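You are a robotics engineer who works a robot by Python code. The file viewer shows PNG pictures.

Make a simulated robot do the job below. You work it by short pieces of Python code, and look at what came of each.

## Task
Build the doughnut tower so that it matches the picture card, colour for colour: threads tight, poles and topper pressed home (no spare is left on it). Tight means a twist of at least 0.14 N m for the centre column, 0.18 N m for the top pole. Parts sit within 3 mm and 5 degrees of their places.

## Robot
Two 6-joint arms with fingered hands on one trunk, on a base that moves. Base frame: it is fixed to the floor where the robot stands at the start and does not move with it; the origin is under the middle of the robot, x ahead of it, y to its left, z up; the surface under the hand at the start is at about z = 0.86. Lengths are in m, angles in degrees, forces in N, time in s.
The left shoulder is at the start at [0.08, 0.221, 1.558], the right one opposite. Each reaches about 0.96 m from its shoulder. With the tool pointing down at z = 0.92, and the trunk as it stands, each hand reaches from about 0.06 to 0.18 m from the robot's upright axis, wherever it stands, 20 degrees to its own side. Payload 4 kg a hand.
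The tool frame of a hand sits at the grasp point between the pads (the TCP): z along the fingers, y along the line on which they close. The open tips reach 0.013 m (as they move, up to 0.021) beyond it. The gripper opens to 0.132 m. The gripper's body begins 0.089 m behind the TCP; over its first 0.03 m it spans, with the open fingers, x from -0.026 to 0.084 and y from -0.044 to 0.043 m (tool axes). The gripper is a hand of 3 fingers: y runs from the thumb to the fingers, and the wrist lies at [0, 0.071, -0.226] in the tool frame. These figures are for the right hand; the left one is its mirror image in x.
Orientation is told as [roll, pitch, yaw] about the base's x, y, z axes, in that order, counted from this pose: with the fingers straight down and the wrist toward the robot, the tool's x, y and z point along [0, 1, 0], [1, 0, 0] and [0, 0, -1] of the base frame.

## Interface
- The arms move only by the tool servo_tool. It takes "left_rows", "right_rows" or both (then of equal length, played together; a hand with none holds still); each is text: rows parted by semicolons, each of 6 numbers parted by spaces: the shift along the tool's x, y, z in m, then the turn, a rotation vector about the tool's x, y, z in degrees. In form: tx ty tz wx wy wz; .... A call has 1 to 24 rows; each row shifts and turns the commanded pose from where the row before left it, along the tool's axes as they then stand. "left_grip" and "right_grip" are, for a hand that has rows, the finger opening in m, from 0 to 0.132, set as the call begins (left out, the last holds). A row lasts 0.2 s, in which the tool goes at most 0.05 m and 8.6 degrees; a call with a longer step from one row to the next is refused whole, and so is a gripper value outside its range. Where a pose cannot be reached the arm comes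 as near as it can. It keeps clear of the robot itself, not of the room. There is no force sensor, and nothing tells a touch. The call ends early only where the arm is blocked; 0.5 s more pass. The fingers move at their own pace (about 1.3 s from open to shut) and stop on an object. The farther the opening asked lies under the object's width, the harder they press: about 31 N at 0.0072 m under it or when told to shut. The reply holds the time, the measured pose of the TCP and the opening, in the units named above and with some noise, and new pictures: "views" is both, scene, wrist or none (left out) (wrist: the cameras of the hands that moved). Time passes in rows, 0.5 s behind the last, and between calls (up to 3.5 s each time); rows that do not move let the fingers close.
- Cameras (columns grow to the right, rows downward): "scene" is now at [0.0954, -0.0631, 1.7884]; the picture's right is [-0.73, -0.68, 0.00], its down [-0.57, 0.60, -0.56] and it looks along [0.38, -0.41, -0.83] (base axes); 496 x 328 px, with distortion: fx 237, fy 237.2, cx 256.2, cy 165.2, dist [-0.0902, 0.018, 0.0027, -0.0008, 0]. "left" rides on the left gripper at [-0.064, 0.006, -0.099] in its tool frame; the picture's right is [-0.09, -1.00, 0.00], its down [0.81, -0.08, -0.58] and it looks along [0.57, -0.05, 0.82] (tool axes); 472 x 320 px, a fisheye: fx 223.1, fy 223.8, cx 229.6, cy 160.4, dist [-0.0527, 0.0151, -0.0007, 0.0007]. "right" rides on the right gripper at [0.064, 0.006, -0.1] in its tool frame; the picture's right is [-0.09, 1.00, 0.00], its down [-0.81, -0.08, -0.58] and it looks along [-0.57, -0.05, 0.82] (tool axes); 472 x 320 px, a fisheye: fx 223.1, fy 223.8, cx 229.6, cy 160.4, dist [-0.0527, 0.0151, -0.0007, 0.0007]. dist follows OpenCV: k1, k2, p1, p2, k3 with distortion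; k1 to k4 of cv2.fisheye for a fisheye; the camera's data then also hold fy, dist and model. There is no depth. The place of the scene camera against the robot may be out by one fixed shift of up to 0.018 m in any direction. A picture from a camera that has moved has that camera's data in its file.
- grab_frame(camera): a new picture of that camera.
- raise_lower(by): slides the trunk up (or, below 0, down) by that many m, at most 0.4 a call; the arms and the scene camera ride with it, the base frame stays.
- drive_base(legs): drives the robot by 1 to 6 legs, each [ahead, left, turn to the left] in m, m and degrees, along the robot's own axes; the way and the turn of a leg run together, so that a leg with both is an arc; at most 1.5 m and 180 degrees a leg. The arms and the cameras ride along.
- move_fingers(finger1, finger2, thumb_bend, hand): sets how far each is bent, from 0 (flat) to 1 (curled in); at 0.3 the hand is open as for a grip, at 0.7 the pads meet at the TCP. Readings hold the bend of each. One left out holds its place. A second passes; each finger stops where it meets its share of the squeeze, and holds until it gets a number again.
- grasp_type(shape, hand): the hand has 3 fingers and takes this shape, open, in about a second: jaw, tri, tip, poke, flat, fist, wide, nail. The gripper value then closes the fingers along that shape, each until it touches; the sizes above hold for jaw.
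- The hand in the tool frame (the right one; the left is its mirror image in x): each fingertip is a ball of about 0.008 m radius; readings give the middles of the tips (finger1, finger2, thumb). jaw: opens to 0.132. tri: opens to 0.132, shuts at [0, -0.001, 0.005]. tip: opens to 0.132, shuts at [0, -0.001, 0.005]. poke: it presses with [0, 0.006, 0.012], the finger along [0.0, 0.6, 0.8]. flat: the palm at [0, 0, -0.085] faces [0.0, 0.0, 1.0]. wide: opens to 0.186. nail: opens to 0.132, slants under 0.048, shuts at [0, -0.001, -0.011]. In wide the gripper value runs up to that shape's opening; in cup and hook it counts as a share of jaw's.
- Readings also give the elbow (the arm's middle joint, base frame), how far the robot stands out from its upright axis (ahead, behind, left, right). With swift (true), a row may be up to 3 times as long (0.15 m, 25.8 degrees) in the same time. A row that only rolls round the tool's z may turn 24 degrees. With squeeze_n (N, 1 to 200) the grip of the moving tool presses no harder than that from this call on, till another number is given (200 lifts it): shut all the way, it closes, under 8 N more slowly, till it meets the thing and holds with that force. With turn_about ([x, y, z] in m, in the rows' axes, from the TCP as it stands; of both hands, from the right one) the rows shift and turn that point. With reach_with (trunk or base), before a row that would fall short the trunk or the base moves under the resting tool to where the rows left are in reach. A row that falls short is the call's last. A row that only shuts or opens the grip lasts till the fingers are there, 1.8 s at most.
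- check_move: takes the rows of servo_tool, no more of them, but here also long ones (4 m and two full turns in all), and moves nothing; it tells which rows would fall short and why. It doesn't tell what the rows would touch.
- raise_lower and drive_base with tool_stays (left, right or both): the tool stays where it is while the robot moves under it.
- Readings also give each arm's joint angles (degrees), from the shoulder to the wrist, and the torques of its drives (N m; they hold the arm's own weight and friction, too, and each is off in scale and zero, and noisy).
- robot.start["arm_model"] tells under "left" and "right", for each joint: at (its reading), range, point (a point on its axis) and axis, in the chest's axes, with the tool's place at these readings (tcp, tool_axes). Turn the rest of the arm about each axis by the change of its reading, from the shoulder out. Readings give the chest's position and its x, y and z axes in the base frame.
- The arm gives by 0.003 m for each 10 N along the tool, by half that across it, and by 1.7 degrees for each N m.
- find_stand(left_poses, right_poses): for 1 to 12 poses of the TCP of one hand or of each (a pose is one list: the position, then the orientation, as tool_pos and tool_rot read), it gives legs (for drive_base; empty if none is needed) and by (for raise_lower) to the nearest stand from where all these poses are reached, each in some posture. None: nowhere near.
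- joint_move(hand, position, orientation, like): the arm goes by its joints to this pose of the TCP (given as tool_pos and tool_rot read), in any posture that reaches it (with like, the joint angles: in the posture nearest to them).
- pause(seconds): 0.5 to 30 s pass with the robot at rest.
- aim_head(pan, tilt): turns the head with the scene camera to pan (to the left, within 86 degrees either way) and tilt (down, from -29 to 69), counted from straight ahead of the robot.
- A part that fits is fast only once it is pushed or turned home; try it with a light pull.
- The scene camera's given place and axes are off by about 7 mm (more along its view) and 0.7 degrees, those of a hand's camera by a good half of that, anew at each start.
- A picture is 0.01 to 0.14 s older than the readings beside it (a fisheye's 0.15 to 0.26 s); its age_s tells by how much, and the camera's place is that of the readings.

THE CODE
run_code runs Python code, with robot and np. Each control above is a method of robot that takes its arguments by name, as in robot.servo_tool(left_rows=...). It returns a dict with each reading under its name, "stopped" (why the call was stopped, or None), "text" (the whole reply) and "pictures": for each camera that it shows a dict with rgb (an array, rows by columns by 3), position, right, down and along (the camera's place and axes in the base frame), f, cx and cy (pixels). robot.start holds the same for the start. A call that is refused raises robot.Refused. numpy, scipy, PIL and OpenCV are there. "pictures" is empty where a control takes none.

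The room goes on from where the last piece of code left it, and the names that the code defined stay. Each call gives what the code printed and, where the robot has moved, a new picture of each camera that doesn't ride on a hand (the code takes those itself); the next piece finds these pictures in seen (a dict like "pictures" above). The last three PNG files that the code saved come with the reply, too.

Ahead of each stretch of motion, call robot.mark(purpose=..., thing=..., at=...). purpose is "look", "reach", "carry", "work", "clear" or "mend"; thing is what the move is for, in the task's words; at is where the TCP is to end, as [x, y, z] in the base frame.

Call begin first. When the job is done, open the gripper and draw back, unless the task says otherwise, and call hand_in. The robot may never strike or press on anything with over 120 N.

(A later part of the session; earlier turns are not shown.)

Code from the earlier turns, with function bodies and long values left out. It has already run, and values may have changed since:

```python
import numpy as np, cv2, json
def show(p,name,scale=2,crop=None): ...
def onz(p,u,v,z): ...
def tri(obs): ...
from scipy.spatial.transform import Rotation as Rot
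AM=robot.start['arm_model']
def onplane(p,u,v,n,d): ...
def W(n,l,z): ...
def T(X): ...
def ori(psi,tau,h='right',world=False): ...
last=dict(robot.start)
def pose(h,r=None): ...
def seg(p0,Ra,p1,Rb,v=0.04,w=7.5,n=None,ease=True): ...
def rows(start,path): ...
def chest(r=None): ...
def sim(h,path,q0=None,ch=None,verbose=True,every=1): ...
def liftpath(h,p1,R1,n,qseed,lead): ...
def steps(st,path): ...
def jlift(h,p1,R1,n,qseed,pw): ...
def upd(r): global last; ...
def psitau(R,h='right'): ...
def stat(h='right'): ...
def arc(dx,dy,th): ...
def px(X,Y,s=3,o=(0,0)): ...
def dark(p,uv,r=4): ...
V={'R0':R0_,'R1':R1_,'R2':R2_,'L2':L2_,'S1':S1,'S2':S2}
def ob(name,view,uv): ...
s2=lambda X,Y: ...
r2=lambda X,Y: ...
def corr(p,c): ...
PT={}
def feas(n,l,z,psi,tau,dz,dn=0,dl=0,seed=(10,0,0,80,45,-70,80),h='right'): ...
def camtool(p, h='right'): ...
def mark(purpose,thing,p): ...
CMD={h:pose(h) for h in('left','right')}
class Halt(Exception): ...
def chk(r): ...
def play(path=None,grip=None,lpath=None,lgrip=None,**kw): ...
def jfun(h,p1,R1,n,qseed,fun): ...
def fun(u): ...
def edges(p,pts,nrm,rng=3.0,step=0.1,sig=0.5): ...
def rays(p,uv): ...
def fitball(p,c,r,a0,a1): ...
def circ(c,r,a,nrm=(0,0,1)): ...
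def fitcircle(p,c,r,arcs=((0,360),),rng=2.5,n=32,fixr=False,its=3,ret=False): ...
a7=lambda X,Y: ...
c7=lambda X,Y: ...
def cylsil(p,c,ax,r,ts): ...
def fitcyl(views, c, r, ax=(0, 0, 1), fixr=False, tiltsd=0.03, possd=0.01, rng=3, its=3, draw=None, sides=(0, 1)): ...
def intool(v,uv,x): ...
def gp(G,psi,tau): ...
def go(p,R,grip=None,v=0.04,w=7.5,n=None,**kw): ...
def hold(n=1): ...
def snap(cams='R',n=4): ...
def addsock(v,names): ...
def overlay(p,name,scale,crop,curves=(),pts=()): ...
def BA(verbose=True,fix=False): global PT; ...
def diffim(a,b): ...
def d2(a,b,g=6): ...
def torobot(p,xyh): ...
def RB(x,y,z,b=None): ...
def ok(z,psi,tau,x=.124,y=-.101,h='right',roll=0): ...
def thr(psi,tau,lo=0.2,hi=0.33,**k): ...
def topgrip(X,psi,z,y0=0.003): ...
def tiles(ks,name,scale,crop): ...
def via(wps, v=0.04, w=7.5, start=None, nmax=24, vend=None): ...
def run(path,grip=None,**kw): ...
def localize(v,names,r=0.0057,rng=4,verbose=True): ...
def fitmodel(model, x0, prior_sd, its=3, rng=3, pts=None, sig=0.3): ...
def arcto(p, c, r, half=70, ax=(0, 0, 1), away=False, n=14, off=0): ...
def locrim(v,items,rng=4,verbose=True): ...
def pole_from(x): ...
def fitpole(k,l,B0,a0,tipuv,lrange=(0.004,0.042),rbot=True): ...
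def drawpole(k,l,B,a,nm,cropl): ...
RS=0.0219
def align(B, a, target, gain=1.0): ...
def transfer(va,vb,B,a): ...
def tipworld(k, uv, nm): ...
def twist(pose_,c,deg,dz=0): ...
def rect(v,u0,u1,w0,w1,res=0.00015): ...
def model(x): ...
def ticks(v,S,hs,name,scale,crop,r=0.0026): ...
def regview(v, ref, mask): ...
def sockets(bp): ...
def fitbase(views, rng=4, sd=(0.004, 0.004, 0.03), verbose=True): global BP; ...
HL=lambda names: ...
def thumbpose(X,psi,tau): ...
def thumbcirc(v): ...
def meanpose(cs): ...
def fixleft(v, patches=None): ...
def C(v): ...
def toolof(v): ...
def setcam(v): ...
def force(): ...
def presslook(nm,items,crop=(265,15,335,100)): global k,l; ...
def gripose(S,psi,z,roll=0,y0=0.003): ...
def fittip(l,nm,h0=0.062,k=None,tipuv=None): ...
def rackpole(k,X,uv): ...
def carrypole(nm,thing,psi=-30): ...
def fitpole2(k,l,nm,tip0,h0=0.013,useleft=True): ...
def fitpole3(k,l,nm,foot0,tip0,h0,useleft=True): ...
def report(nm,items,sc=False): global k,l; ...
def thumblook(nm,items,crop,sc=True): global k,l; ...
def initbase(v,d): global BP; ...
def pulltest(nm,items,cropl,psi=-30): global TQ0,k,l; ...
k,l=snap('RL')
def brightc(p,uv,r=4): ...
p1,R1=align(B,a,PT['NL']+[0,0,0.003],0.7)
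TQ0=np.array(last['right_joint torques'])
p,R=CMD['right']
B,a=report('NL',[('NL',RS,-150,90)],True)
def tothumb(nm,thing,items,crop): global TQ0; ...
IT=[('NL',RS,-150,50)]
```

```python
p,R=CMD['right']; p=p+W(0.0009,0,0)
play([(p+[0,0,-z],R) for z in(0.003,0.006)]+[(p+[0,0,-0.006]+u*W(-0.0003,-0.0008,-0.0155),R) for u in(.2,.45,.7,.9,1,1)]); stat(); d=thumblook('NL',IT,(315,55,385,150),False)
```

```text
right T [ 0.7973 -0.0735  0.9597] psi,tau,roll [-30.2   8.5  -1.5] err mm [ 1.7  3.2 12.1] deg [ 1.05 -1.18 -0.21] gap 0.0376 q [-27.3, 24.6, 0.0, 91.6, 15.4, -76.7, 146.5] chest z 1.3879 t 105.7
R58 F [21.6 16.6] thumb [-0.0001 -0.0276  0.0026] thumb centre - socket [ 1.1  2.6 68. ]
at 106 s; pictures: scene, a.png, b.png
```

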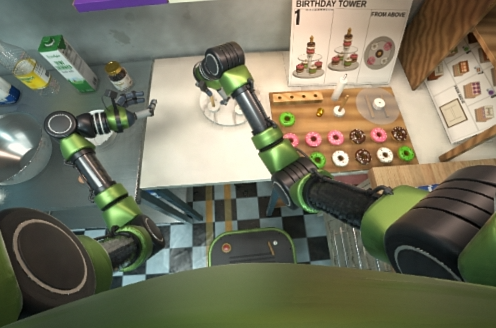

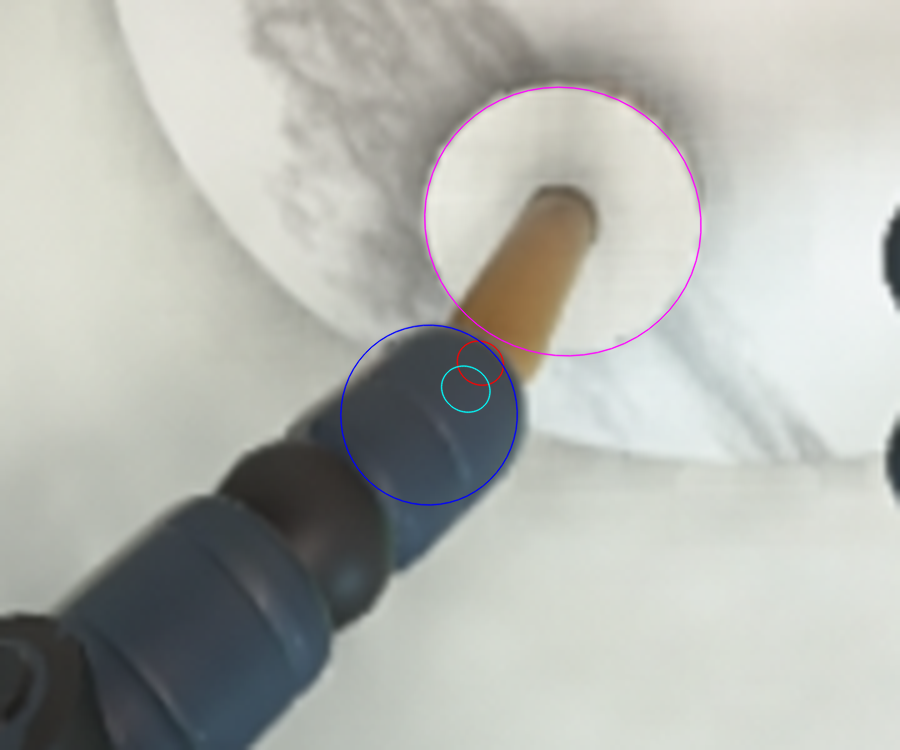

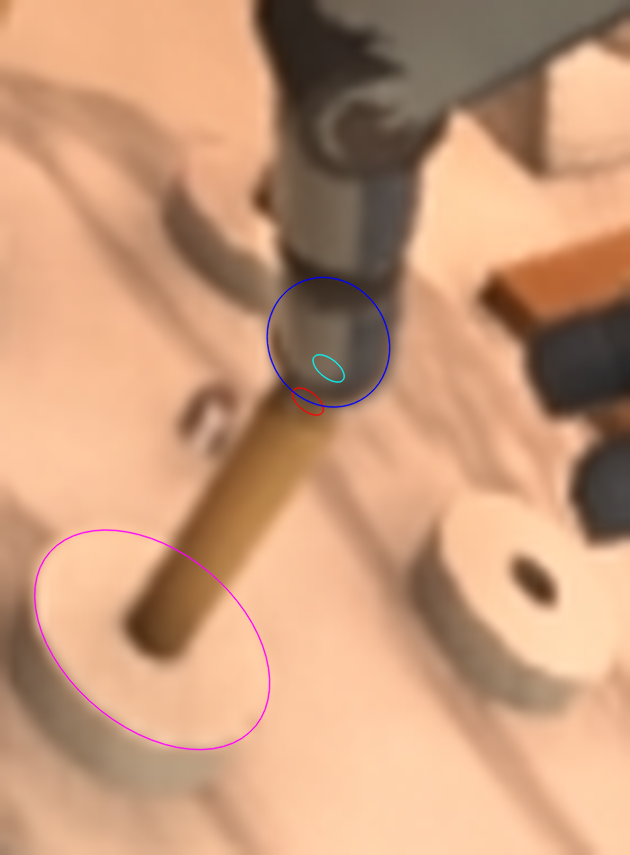

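```python
pulltest('NL',[('NL',RS,-150,70)],(315,65,385,150))
```

```text
off [-1.0926 -1.0478  1.1646]
[[0.0114, 0.0093, 0.0051], [-0.0114, 0.0077, 0.0047], [-0.0002, -0.0108, 0.0045]]
[[0.0114, 0.0093, 0.0051], [-0.0114, 0.0077, 0.0047], [-0.0002, -0.0108, 0.0045]] [-2.7 -1.4]
at 111 s; pictures: scene, a.png, b.png
```

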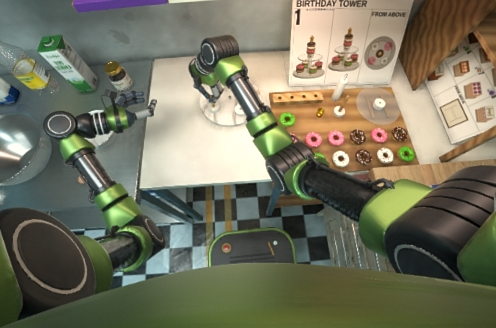

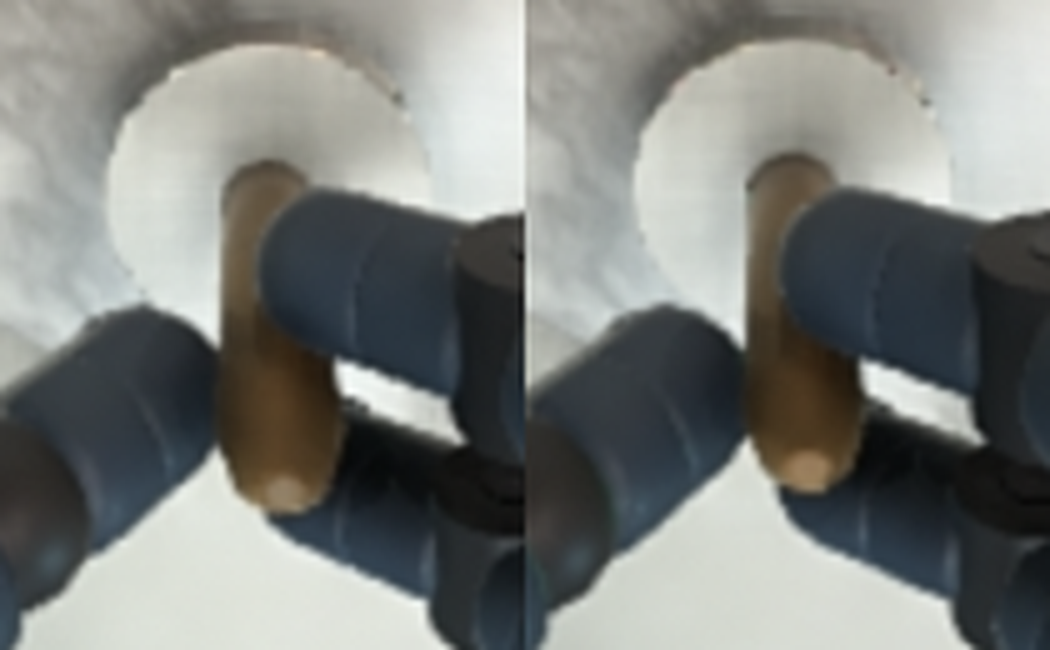

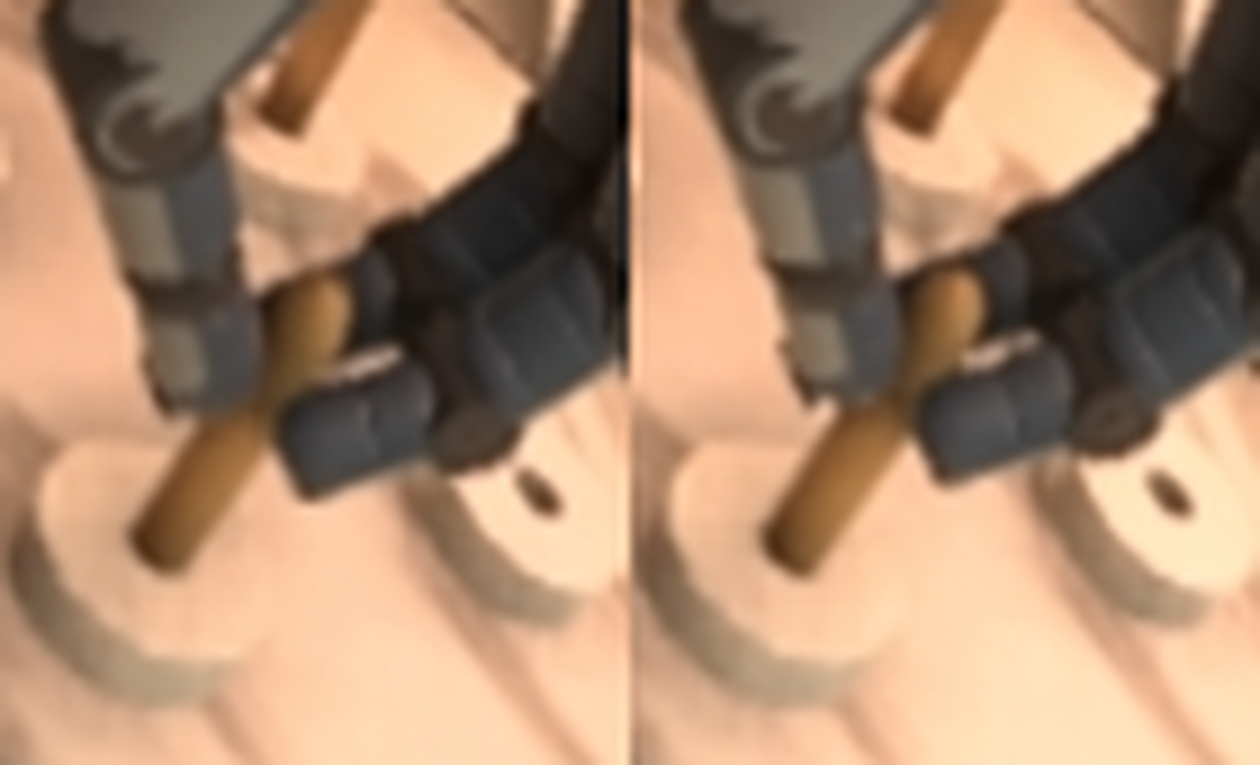

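```python
p,R=CMD['right']
mark('clear','fourth pole',p+[0,0,0.045])
play(hold(),0.024,squeeze_n=40)
go(p+[0,0,0.045],R,v=0.025)
b_old=np.array(last['robot x, y, heading'])
def drive(legs):
    b0=np.array(last['robot x, y, heading']); r=upd(robot.drive_base(legs=legs)); bad=chk(r); b1=np.array(last['robot x, y, heading'])
    Q=Rot.from_euler('z',b1[2]-b0[2],degrees=True).as_matrix()
    for h in CMD: CMD[h]=(np.r_[b1[:2],0]+Q@(CMD[h][0]-np.r_[b0[:2],0]),Q@CMD[h][1])
    print('base',b1,T(np.r_[b1[:2],0])); return r
mark('mend','the fallen pole',RB(.124-.34,-.101,0.27))
r=drive([[-0.34,0,0]]); stat(); stat('left')
s_=snap('S',6); print(s_)
im=np.clip(255*(V[s_]['rgb']/255)**0.7,0,255); show(im,'a.png',3)
```

```text
base [ -0.1751  -0.0982 -14.3   ] [-0.1449 -0.1389  0.    ]
right T [ 0.4731 -0.0475  0.9871] psi,tau,roll [-29.9   0.    0.1] err mm [-2.1 -0.  -1.9] deg [-0.09  0.05 -0.  ] gap 0.0241 q [-26.5, 33.1, 0.0, 83.6, 20.7, -81.9, 150.3] chest z 1.3893 t 116.2
left T [0.4294 0.1416 1.0083] psi,tau,roll [-29.9  64.2   0.2] err mm [-2.3 -1.  -0.9] deg [ 0.09 -0.05 -0.1 ] gap 0.0302 q [31.8, 7.2, 0.0, 103.9, 76.0, -110.2, 33.0] chest z 1.3893 t 116.2
S62
at 116 s; pictures: scene, a.png
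```

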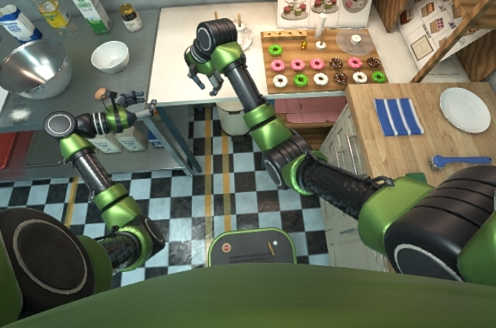

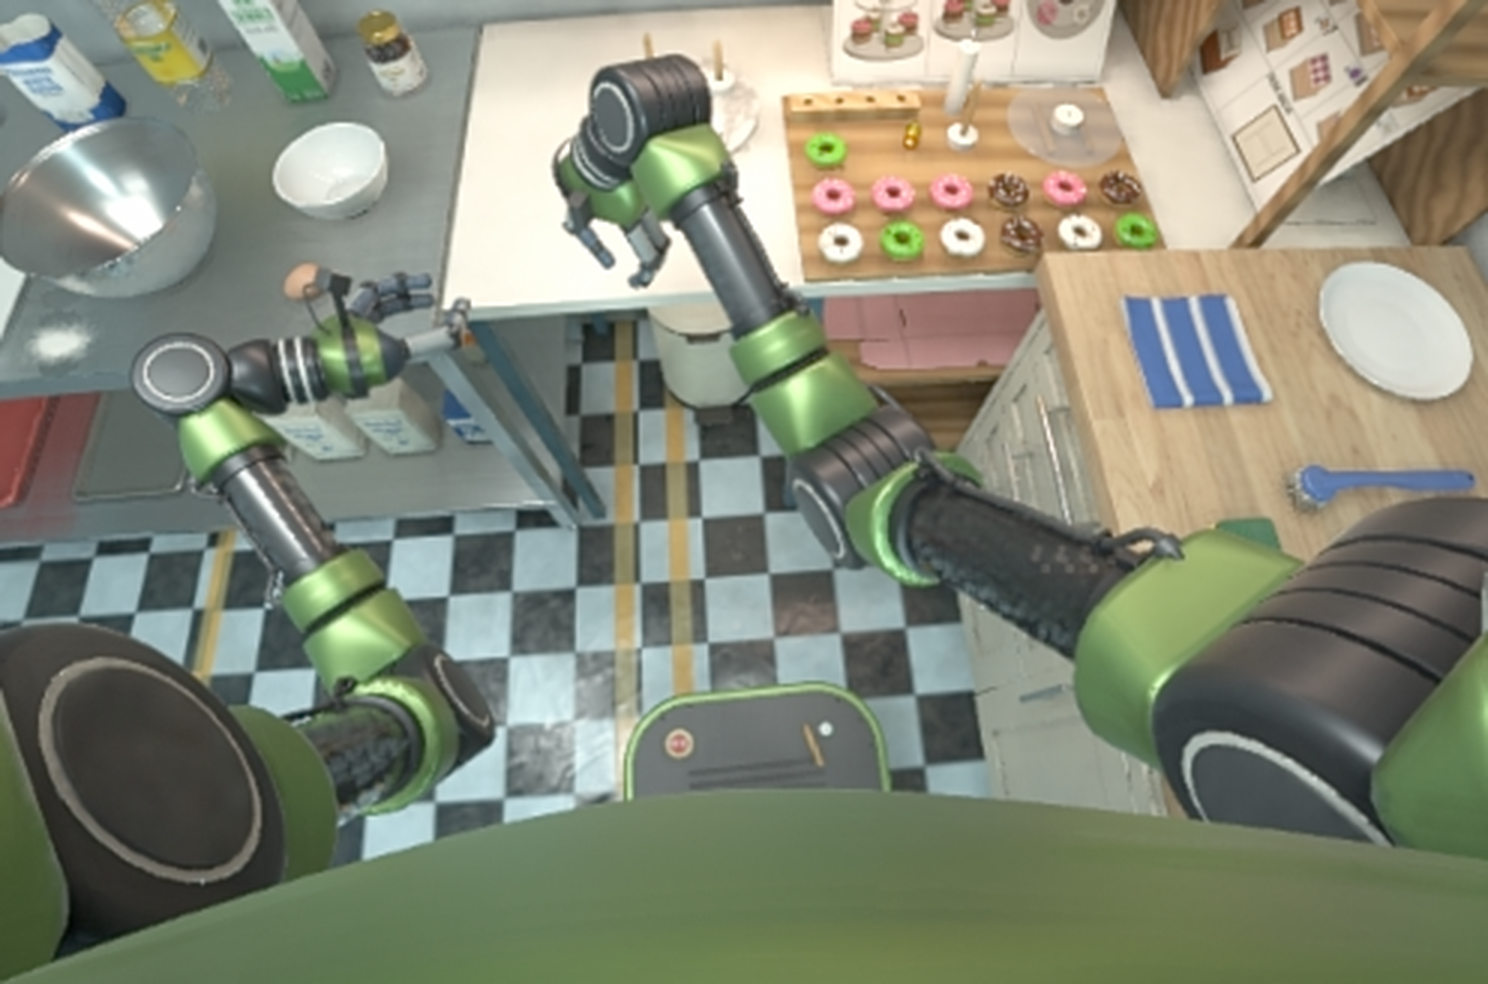

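```python
pr=via([(RB(.42,0.02,.93),ori(-20,5)),(RB(.24,-.06,.73),ori(0,0)),(RB(.135,-.10,.58),ori(15,0))],v=0.045)
print(len(pr)); sim('right',pr,every=2)
print(robot.check_move(right_rows=rows(CMD['right'],pr[:24]))['text'])
pc=C(s_)
for uv in[(1040,258),(1100,470),(1160,700)]: print(T(onz(pc,*px(*uv),0.903)))
```

```text
19
0 [-26.  32.  85.  21. -82. 150.] err 0.0 elbow [ 0.14  -0.257  1.092] wrist [ 0.429 -0.112  1.212]
2 [-28.  21. 100.  20. -86. 149.] err 0.0 elbow [ 0.082 -0.281  1.052] wrist [ 0.358 -0.133  1.196]
4 [-30.   6. 116.  20. -86. 146.] err 0.0 elbow [ 0.002 -0.32   1.021] wrist [ 0.269 -0.162  1.17 ]
6 [-31.  -5. 123.  22. -84. 142.] err 0.0 elbow [-0.061 -0.357  1.013] wrist [ 0.211 -0.188  1.14 ]
8 [-31. -14. 124.  26. -78. 135.] err 0.0 elbow [-0.115 -0.39   1.017] wrist [ 0.172 -0.215  1.094]
10 [-30. -22. 120.  31. -72. 124.] err 0.0 elbow [-0.158 -0.413  1.028] wrist [ 0.139 -0.24   1.036]
12 [-29. -27. 113.  37. -67. 112.] err 0.0 elbow [-0.187 -0.428  1.039] wrist [ 0.108 -0.262  0.975]
14 [-30. -31. 104.  42. -61.  99.] err 0.0 elbow [-0.204 -0.441  1.048] wrist [ 0.069 -0.281  0.913]
16 [-33. -31.  90.  48. -53.  84.] err 0.0 elbow [-0.202 -0.448  1.049] wrist [ 0.028 -0.299  0.841]
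18 [-35. -30.  82.  52. -50.  76.] err 0.0 elbow [-0.192 -0.45   1.046] wrist [ 0.009 -0.307  0.806]
every row is in reach
right fingertips at the last pose, as now bent (base frame): [[-0.058, -0.247, 0.572], [-0.082, -0.247, 0.572], [-0.071, -0.206, 0.573]]
[ 0.5062 -0.5504  0.903 ]
[ 0.2164 -0.5481  0.903 ]
[-0.03   -0.5477  0.903 ]
at 116 s; pictures: scene
```

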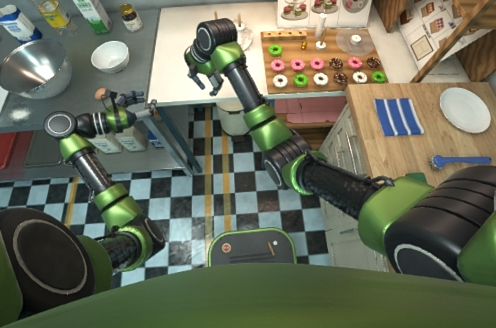

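```python
for p,R in pr: print(T(p).round(3),np.round(psitau(R),1))
```

```text
[ 0.465 -0.051  0.987] [-29.5   0.4  -0. ]
[ 0.437 -0.06   0.98 ] [-28.3   1.3  -0.1]
[ 0.398 -0.073  0.971] [-26.6   2.4  -0.1]
[ 0.355 -0.089  0.959] [-24.5   3.6  -0.1]
[ 0.313 -0.103  0.945] [-22.3   4.6  -0.1]
[ 0.278 -0.116  0.931] [-20.2   5.   -0. ]
[ 0.251 -0.127  0.915] [-18.1   4.8   0.1]
[ 0.225 -0.138  0.894] [-15.7   4.2   0.2]
[ 0.2   -0.15   0.868] [-13.2   3.4   0.2]
[ 0.177 -0.161  0.84 ] [-10.4   2.4   0.2]
[ 0.154 -0.172  0.81 ] [-7.6  1.4  0.2]
[ 0.132 -0.182  0.78 ] [-4.8  0.6  0.1]
[ 0.11  -0.192  0.75 ] [-2.   0.1  0. ]
[ 0.089 -0.201  0.721] [0.9 0.  0. ]
[ 0.064 -0.211  0.687] [4.3 0.  0. ]
[ 0.037 -0.221  0.65 ] [8. 0. 0.]
[ 0.014 -0.23   0.615] [11.5  0.   0. ]
[-0.003 -0.236  0.59 ] [14.  0.  0.]
[-0.01  -0.238  0.58 ] [15.  0.  0.]
at 116 s; pictures: none, as the robot has not moved
```

```python
mark('mend','the fallen pole',RB(.124,-.101,.275))
run(pr,0.03); stat()
print(last['right_elbow'],T(np.array(last['right_elbow'])),last['stands out'])
k=snap('R'); show(V[k],'a.png',2)
print(k)
```

```text
right T [-0.0126 -0.2377  0.5768] psi,tau,roll [14.7  0.1 -0.1] err mm [-3.   0.7 -3.2] deg [ 0.12 -0.07 -0.3 ] gap 0.0302 q [-37.6, -30.2, 0.0, 81.7, 53.5, -47.4, 76.8] chest z 1.3896 t 121.3
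[-0.2964, -0.3965, 1.0479] [-0.1877 -0.4581  1.0479] [0.609, 0.29, 0.499, 0.397]
R63
at 121 s; pictures: scene, a.png
```

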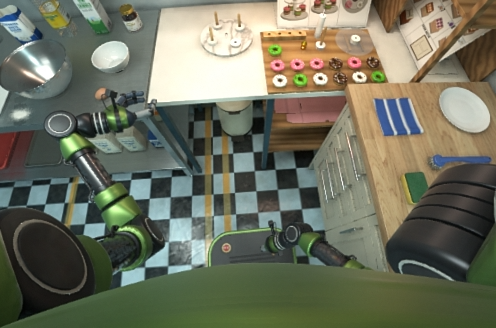

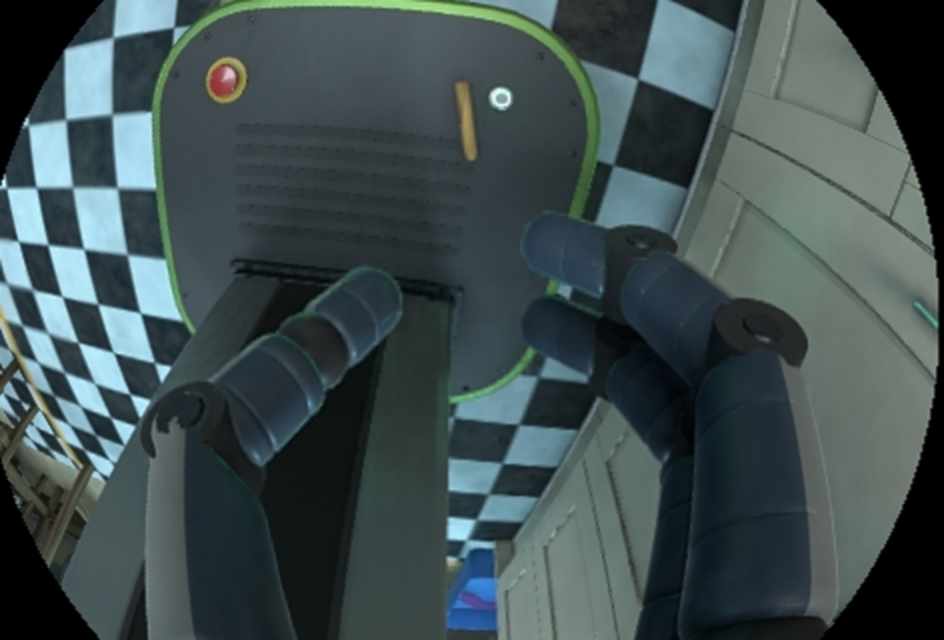

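```python
s=snap('S'); show(V[s],'a.png',3)
show(V[k],'b.png',10,(205,25,275,95))
for uv in [(346,85),(365,150),(385,225)]:
    print(uv,T(onz(C(s),*uv,0.903)).round(3))
for uv in [(20,128),(100,115),(148,106),(200,102)]:
    print(uv,T(onz(C(s),*uv,0.86)).round(3))
cp,cR=chest()
for z in (0.58,0.55,0.52,0.50,0.48):
    sim('right',[(RB(.124,-.101,z),ori(15,0))])
b=last['robot x, y, heading']
def toRB(X,b=None):
    b=b or last['robot x, y, heading']; return (np.asarray(X)-[b[0],b[1],0])@Rot.from_euler('z',b[2],degrees=True).as_matrix()
for uv in [(231,41),(235.5,79),(250,49)]:
    print(toRB(onz(C(k),*uv,0.261)).round(4))
```

```text
(346, 85) [ 0.508 -0.552  0.903]
(365, 150) [ 0.237 -0.551  0.903]
(385, 225) [-0.009 -0.551  0.903]
(20, 128) [0.474 0.722 0.86 ]
(100, 115) [0.493 0.392 0.86 ]
(148, 106) [0.512 0.204 0.86 ]
(200, 102) [0.508 0.003 0.86 ]
0 [-39. -31.  82.  53. -47.  78.] err 0.0 elbow [-0.193 -0.461  1.048] wrist [-0.002 -0.308  0.806]
0 [-39. -27.  73.  57. -44.  72.] err 0.0 elbow [-0.175 -0.447  1.039] wrist [-0.002 -0.308  0.776]
0 [-39. -23.  63.  63. -41.  65.] err 0.0 elbow [-0.154 -0.43   1.029] wrist [-0.002 -0.308  0.746]
0 [-39. -19.  56.  67. -40.  58.] err 0.0 elbow [-0.137 -0.416  1.023] wrist [-0.002 -0.308  0.726]
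0 [-39. -15.  46.  74. -38.  51.] err 0.0 elbow [-0.115 -0.399  1.018] wrist [-0.002 -0.308  0.706]
[ 0.1573 -0.0968  0.261 ]
[ 0.0869 -0.1171  0.261 ]
[ 0.1486 -0.1325  0.261 ]
at 121 s; pictures: a.png, b.png
```

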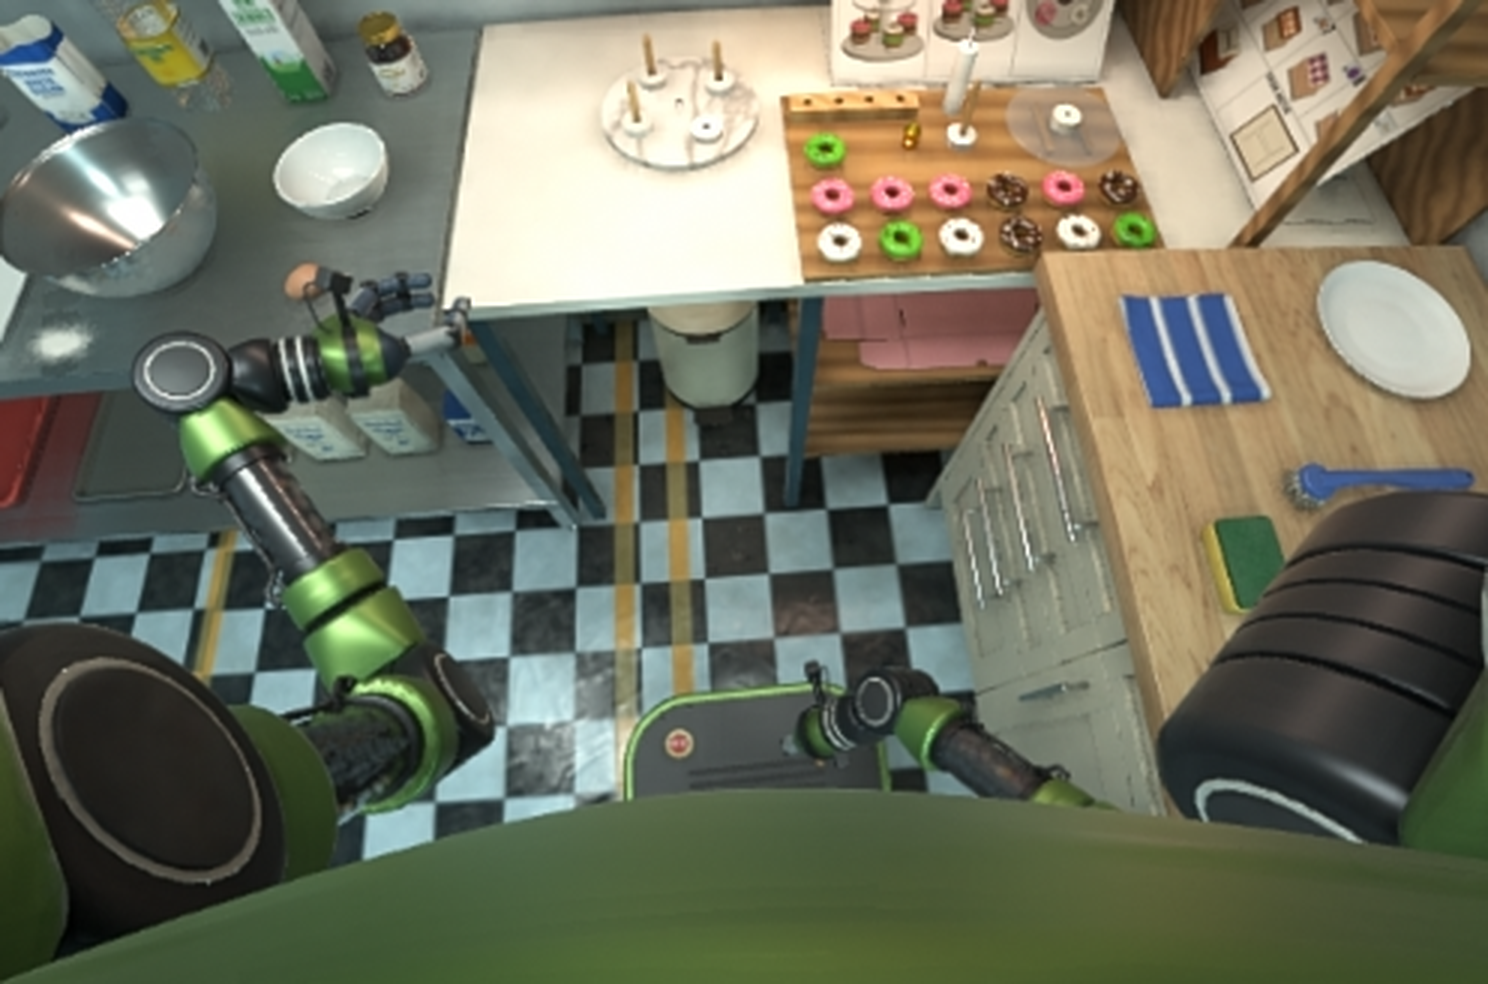

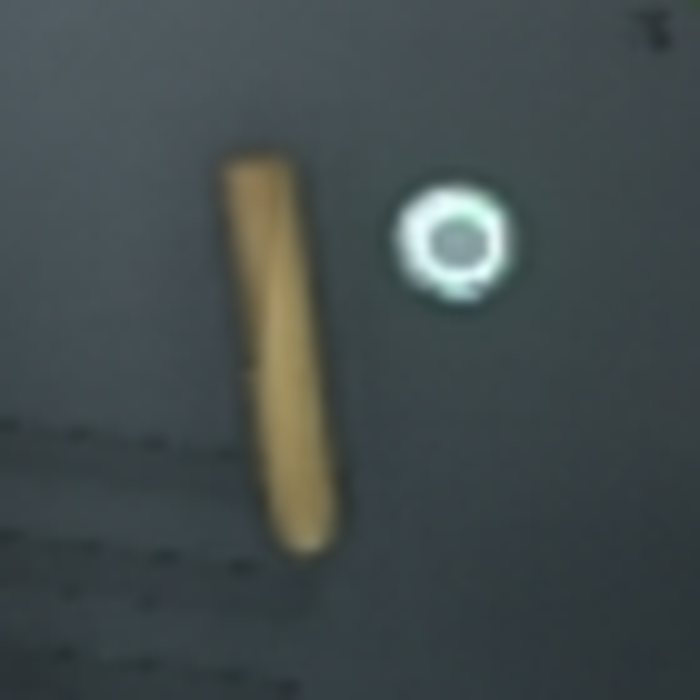

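```python
print(AM['right']['range'])
st=CMD['right']
for sgn in(1,-1):
    for X in [RB(.124,-.105,.52),RB(.17,-.105,.55)]:
        path=[(st[0]+(X-st[0])*i/12,ori(15+sgn*15*i,0)) for i in range(1,13)]
        print('sgn',sgn,toRB(X))
        sim('right',path,every=3)
        r=robot.check_move(right_rows=rows(st,path)); print(r['text'][:600])
```

```text
[[-107.0, 107.0], [-66.0, 124.0], [0.0, 0.0], [2.0, 147.0], [-164.0, 164.0], [-115.0, 115.0], [-172.0, 172.0]]
sgn 1 [ 0.124 -0.105  0.52 ]
0 [-33. -27.  80.  48. -60.  66.] err 0.0 elbow [-0.183 -0.436  1.039] wrist [ 0.025 -0.3    0.801]
3 [-39. -19.  72.  32. -80.  41.] err 0.0 elbow [-0.136 -0.417  1.023] wrist [ 0.055 -0.258  0.786]
6 [-53. -13.  64.  15. -88.  18.] err 0.0 elbow [-0.097 -0.4    1.016] wrist [ 0.045 -0.206  0.771]
9 [-70. -10.  58.  -3. -88.  -4.] err 0.0 elbow [-0.078 -0.388  1.014] wrist [-0.    -0.174  0.756]
11 [-81. -10.  55. -15. -83. -17.] err 0.0 elbow [-0.073 -0.388  1.014] wrist [-0.039 -0.175  0.746]
every row is in reach
right fingertips at the last pose, as now bent (base frame): [[-0.094, -0.207, 0.512], [-0.07, -0.206, 0.512], [-0.082, -0.254, 0.513]]
sgn 1 [ 0.17  -0.105  0.55 ]
0 [-32. -27.  80.  47. -61.  66.] err 0.0 elbow [-0.184 -0.434  1.038] wrist [ 0.029 -0.3    0.803]
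3 [-36. -19.  74.  31. -84.  40.] err 0.0 elbow [-0.137 -0.412  1.023] wrist [ 0.07  -0.258  0.796]
6 [-48. -13.  68.  12. -93.  14.] err 0.0 elbow [-0.101 -0.397  1.016] wrist [ 0.072 -0.206  0.788]
9 [-60. -11.  65.  -9. -92. -12.] err 0.0 elbow [-0.087 -0.393  1.015] wrist [ 0.038 -0.174  0.781]
11 [-68. -13.  65. -23. -86. -29.] err 0.0 elbow [-0.086 -0.403  1.016] wrist [ 0.007 -0.175  0.776]
every row is in reach
right fingertips at the last pose, as now bent (base frame): [[-0.05, -0.218, 0.542], [-0.026, -0.218, 0.543], [-0.038, -0.265, 0.544]]
sgn -1 [ 0.124 -0.105  0.52 ]
0 [-41. -31.  81.  57. -35.  88.] err 0.0 elbow [-0.189 -0.468  1.049] wrist [-0.01  -0.31   0.801]
2 [-61. -31.  79.  10.  -7. 172.] err 6.6 elbow [-0.147 -0.504  1.05 ] wrist [-0.038 -0.307  0.79 ]
3 [-53. -31.  77.  16.  -6. 172.] err 23.3 elbow [-0.166 -0.49   1.049] wrist [-0.034 -0.316  0.784]
4 [-45. -31.  75.  23.  -4. 172.] err 39.3 elbow [-0.183 -0.475  1.049] wrist [-0.034 -0.327  0.776]
5 [-37. -31.  73.  30.  -2. 172.] err 54.4 elbow [-0.197 -0.458  1.049] wrist [-0.038 -0.338  0.768]
6 [-28. -31.  71.  36.  -1. 172.] err 68.4 elbow [-0.211 -0.438  1.049] wrist [-0.044 -0.348  0.762]
7 [-18. -32.  69.  41.  -1. 172.] err 81.0 elbow [-0.225 -0.412  1.05 ] wrist [-0.054 -0.357  0.757]
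9 [ 90. -44.  61. 115. -30.  24.] err 0.0 elbow [-0.07  -0.128  1.094] wrist [-0.069 -0.193  0.756]
11 [ 99. -42.  55. 148. -29.  10.] err 0.0 elbow [-0.034 -0.139  1.088] wrist [-0.039 -0.175  0.746]
right hand would fall short: row 3, 4, 5, 6, 7, 8, 9, 10, 11, 12 (row 3: joint 6 at its end (1 is at the shoulder); short by 0.003 m and 8.0 degrees; another posture of the arm reaches the last pose; with reach_with the robot looks for a place from which the rows are in reach)
right fingertips at the last pose, as now bent (base frame): [[-0.094, -0.207, 0.512], [-0.07, -0.206, 0.512], [-0.082, -0.254, 0.513]]
sgn -1 [ 0.17  -0.105  0.55 ]
0 [-40. -31.  82.  56. -37.  88.] err 0.0 elbow [-0.192 -0.464  1.049] wrist [-0.007 -0.31   0.803]
2 [-59. -32.  81.   8.  -9. 172.] err 2.0 elbow [-0.153 -0.503  1.051] wrist [-0.033 -0.303  0.798]
3 [-50. -32.  80.  13.  -8. 172.] err 18.0 elbow [-0.174 -0.487  1.05 ] wrist [-0.026 -0.311  0.794]
4 [-41. -32.  78.  19.  -7. 172.] err 33.7 elbow [-0.192 -0.47   1.05 ] wrist [-0.023 -0.322  0.789]
5 [-33. -32.  77.  26.  -5. 172.] err 49.1 elbow [-0.207 -0.451  1.051] wrist [-0.025 -0.333  0.784]
6 [-24. -32.  76.  32.  -4. 172.] err 63.9 elbow [-0.22  -0.43   1.051] wrist [-0.03  -0.344  0.778]
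7 [-15. -32.  74.  38.  -3. 172.] err 77.9 elbow [-0.231 -0.406  1.052] wrist [-0.038 -0.353  0.773]
8 [ -4. -33.  73.  43.  -4. 172.] err 91.0 elbow [-0.241 -0.375  1.055] wrist [-0.049 -0.359  0.77 ]
9 [ 11. -35.  74.  45.  -7. 172.] err 102.4 elbow [-0.249 -0.327  1.06 ] wrist [-0.065 -0.362  0.771]
11 [107. -48.  64. 130. -30.  22.] err 11.2 elbow [ 0.004 -0.116  1.113] wrist [-0.011 -0.17   0.773]
right hand would fall short: row 3, 4, 5, 6, 7, 8, 9, 10, 11, 12 (row 3: joint 6 at its end (1 is at the shoulder); short by 0.001 m and 3.0 degrees; another posture of the arm reaches the last pose; with reach_with the robot looks for a place from which the rows are in reach)
right fingertips at the last pose, as now bent (base frame): [[-0.05, -0.218, 0.542], [-0.026, -0.218, 0.543], [-0.038, -0.265, 0.544]]
at 121 s; pictures: scene
```

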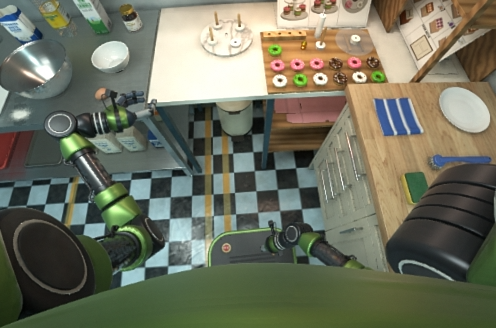

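```python
st=CMD['right']; X=RB(.124,-.105,.52)
w=np.array([3,6]+[8.1]*20+[6,3]); u=np.cumsum(w)/w.sum()
path=[(st[0]+(X-st[0])*x,ori(15+180*x,0)) for x in u]
print(steps(st,path))
play(path); stat(); print(last['stands out'])
def lift(by):
    z0=last['chest position'][2]; r=upd(robot.raise_lower(by=by)); chk(r); dz=last['chest position'][2]-z0
    if not r['stopped']: dz=by
    for h in CMD: CMD[h]=(CMD[h][0]+[0,0,dz],CMD[h][1])
    return r
k1=snap('R')
lift(-0.19); stat(); stat('left')
k=snap('R'); tiles([k1,k],'a.png',2,(0,0,472,320)); print(k1,k)
```

```text
(np.float64(0.002753495094996619), np.float64(8.100000000000053))
right T [-0.0225 -0.2439  0.517 ] psi,tau,roll [-165.4    0.1    0. ] err mm [-2.1 -0.4 -3. ] deg [-0.03  0.1  -0.4 ] gap 0.0302 q [-82.3, -9.6, 0.0, 54.2, -14.1, -82.9, -15.4] chest z 1.3896 t 126.5
[0.609, 0.29, 0.499, 0.322]
right T [-0.0223 -0.2431  0.3278] psi,tau,roll [-165.4   -0.    -0.1] err mm [-1.9  0.4 -2.2] deg [-0.1  -0.03 -0.4 ] gap 0.0302 q [-82.3, -9.5, 0.0, 54.0, -14.2, -82.7, -15.4] chest z 1.2004 t 129.5
left T [0.4282 0.141  0.8201] psi,tau,roll [-29.8  64.1   0.1] err mm [-3.5 -1.6  0.9] deg [0.05 0.09 0.  ] gap 0.0302 q [31.7, 7.3, 0.0, 103.5, 75.9, -110.1, 32.8] chest z 1.2004 t 129.5
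R65 R66
at 129 s; pictures: scene, a.png
```

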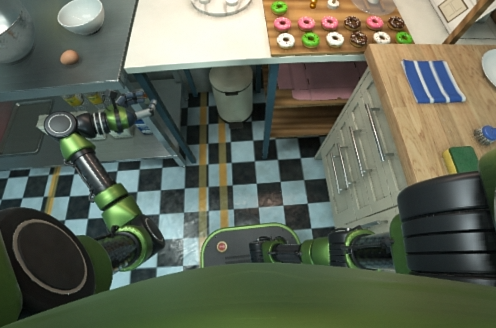

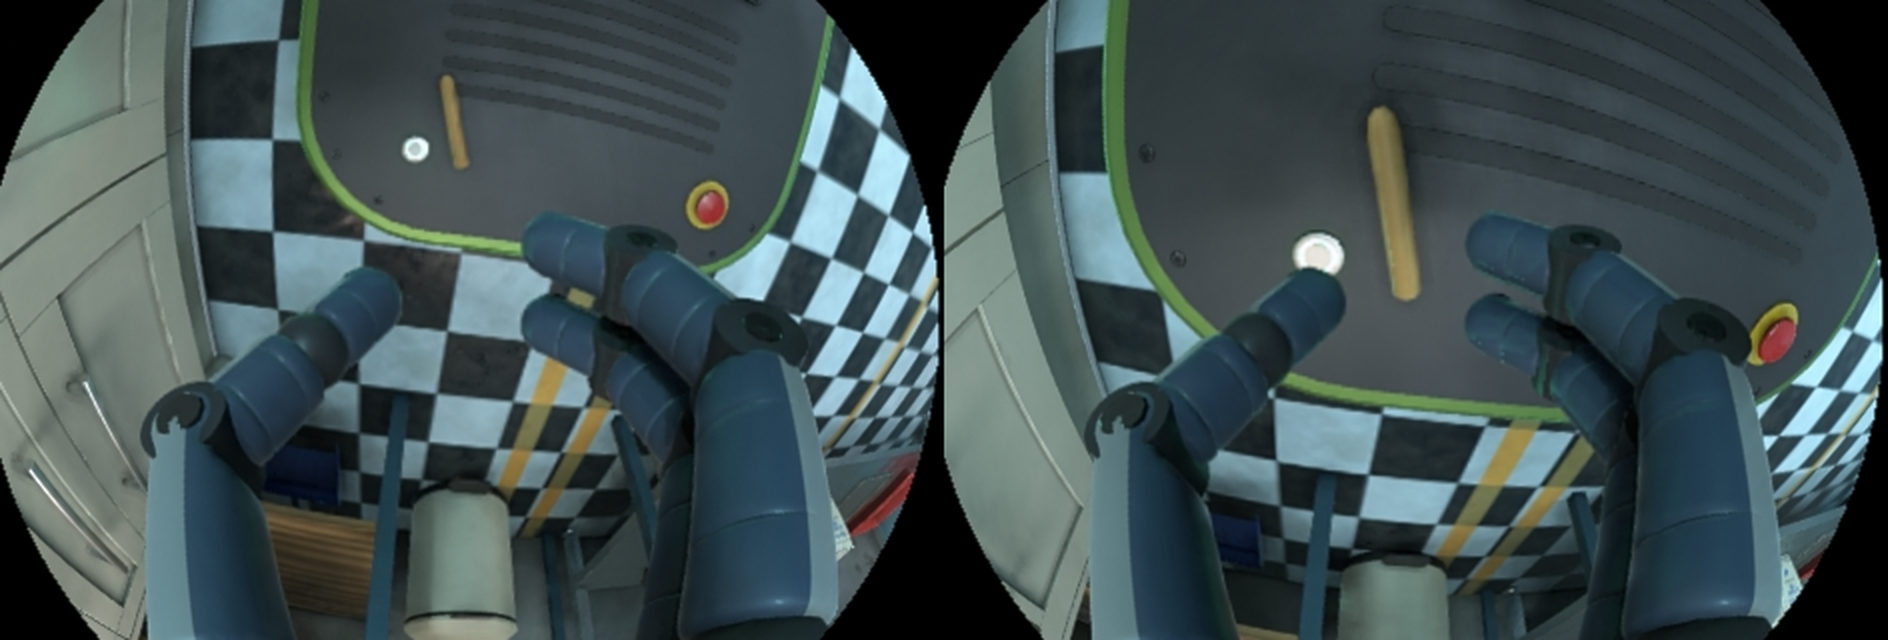

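```python
show(V['R66'],'a.png',8,(165,40,265,165)); show(V['R65'],'b.png',10,(150,25,250,110))
```

```text
at 129 s; pictures: a.png, b.png
```

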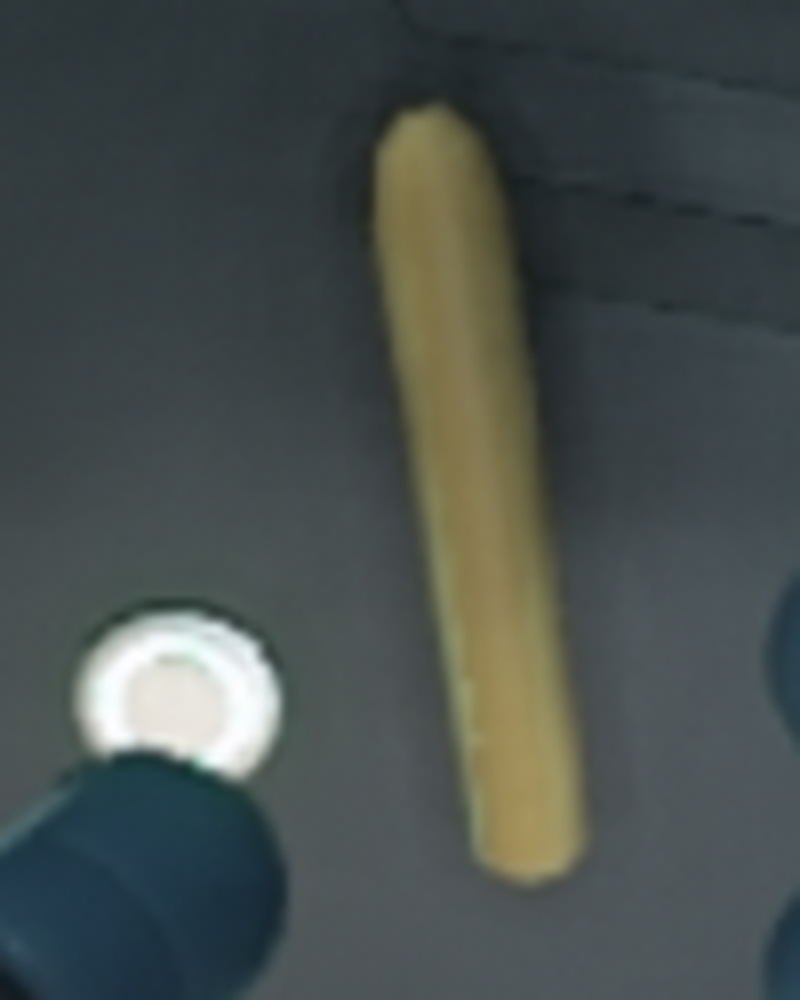

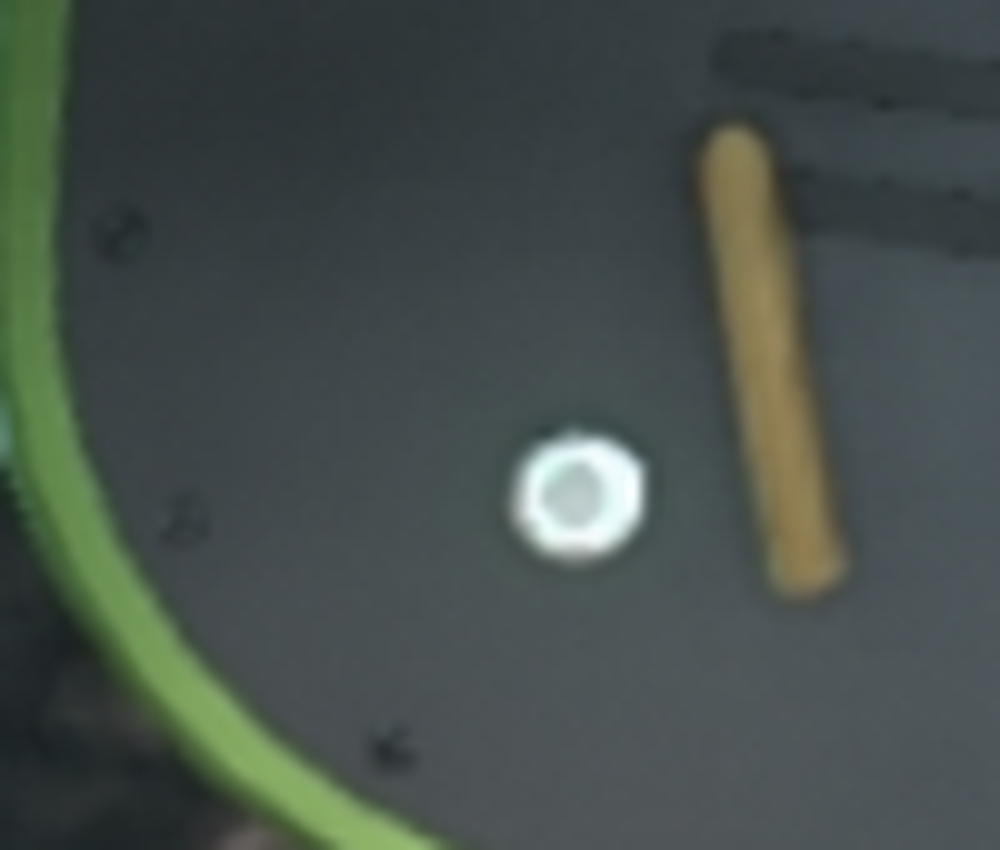

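```python
a,b=C('R65'),C('R66')
o5=(150,25);o6=(165,40)
for nm,u5,u6 in [('tip',px(733,125,10,o5),px(422,105,8,o6)),('foot',px(808,570,10,o5),px(531,838,8,o6)),('button',px(575,494,10,o5),px(175,703,8,o6)),
   ('screw1',px(121,233,10,o5),px(1147-944,152,2)),('screw2',px(184,521,10,o5),px(1178-944,258,2)),('red',px(711,207,2),px(1779-944,340,2))]:
    X,res=tri([(a,*u5),(b,*u6)]); print(nm,toRB(X).round(4),res)
for z in(0.25,0.255,0.26,0.265,0.27):
    t=onz(b,*px(422,105,8,o6),z);f=onz(b,*px(531,838,8,o6),z); print(z,toRB(t).round(4),toRB(f).round(4),np.linalg.norm(t-f).round(4))
print(toRB(toolof('R66')[0]),toRB(CMD['right'][0]))
```

```text
tip [ 0.0877 -0.1204  0.2531] [array([0.7, 0.2]), array([-1.5, -0.5])]
foot [ 0.156  -0.0983  0.2642] [array([ 0.2, -0. ]), array([-0.4,  0. ])]
button [ 0.1516 -0.1363  0.2543] [array([0.4, 0.1]), array([-0.8, -0.3])]
screw1 [ 0.1147 -0.2182  0.2465] [array([-0.2, -0.4]), array([0.3, 0.8])]
screw2 [ 0.1633 -0.2021  0.251 ] [array([-0.3, -0.3]), array([0.5, 0.5])]
red [0.1431 0.1255 0.2673] [array([-0.8,  1. ]), array([ 1.3, -1.4])]
0.25 [ 0.0883 -0.1194  0.25  ] [ 0.1644 -0.0965  0.25  ] 0.0795
0.255 [ 0.0876 -0.1192  0.255 ] [ 0.1614 -0.0971  0.255 ] 0.0771
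0.26 [ 0.0869 -0.1191  0.26  ] [ 0.1584 -0.0976  0.26  ] 0.0747
0.265 [ 0.0862 -0.1189  0.265 ] [ 0.1554 -0.0981  0.265 ] 0.0723
0.27 [ 0.0855 -0.1187  0.27  ] [ 0.1524 -0.0986  0.27  ] 0.0699
[ 0.1219 -0.1042  0.3268] [ 0.124 -0.105  0.33 ]
at 129 s; pictures: none, as the robot has not moved
```

```python
tipF=onz(b,*px(422,105,8,o6),0.257); footF=onz(b,*px(531,838,8,o6),0.257)
ax=(tipF-footF); ax/=np.linalg.norm(ax); psiF=np.degrees(np.arctan2(T(ax)[1],T(ax)[0]))%360; print(psiF)
G=footF+ax*0.046   # grasp point
off=toolof('R66')[0]-CMD['right'][0]; print(T(off))
r=upd(robot.grasp_type(shape='nail',hand='right')); print(last['right_fingertips'],last['right_bend'])
pg=np.r_[(G-off)[:2],0.295]; Rg=ori(psiF,0)
path=seg(*CMD['right'],pg,Rg,n=6)
print(robot.check_move(right_rows=rows(CMD['right'],path))['text'])
play(path,0.024,squeeze_n=5); stat(); print(last['right_fingertips'],last['right_bend'])
k=snap('R'); show(V[k],'a.png',3); print(k)
path=[(np.r_[pg[:2],z],Rg) for z in np.arange(0.285,0.245,-0.002)]
print(robot.check_move(right_rows=rows(CMD['right'],path))['text'])
```

```text
196.9329905090144
[-0.0021  0.0008 -0.0032]
[[0.0117, 0.073, 0.006], [-0.0126, 0.0736, 0.0058], [0.0002, -0.0741, 0.0054]] [0.31, 0.31, 0.3]
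every row is in reach
right fingertips at the last pose, as now bent (base frame): [[-0.105, -0.162, 0.286], [-0.081, -0.161, 0.286], [-0.087, -0.308, 0.288]]
right T [-0.0275 -0.2482  0.2937] psi,tau,roll [-163.4    0.2   -0.2] err mm [-1.3  1.7 -1.3] deg [-0.25  0.13 -0.33] gap 0.0274 q [-84.2, -2.5, 0.0, 36.4, -14.6, -72.4, -12.7] chest z 1.2003 t 132.2
[[0.0113, 0.0219, -0.0115], [-0.012, 0.0222, -0.0109], [-0.0002, -0.0214, -0.0121]] [0.67, 0.67, 0.48]
R67
right hand would fall short: row 6, 8, 10, 12, 14, 16, 18, 20 (row 6: the arm is stretched; short by 0.003 m and 0.0 degrees; no clear posture reaches the last pose from here; it does with the base -0.141 m ahead and 0.141 to the left and the trunk moved by -0.15; with reach_with the robot looks for a place from which the rows are in reach)
right fingertips at the last pose, as now bent (base frame): [[-0.102, -0.213, 0.255], [-0.078, -0.212, 0.255], [-0.089, -0.256, 0.256]]
at 132 s; pictures: scene, a.png
```

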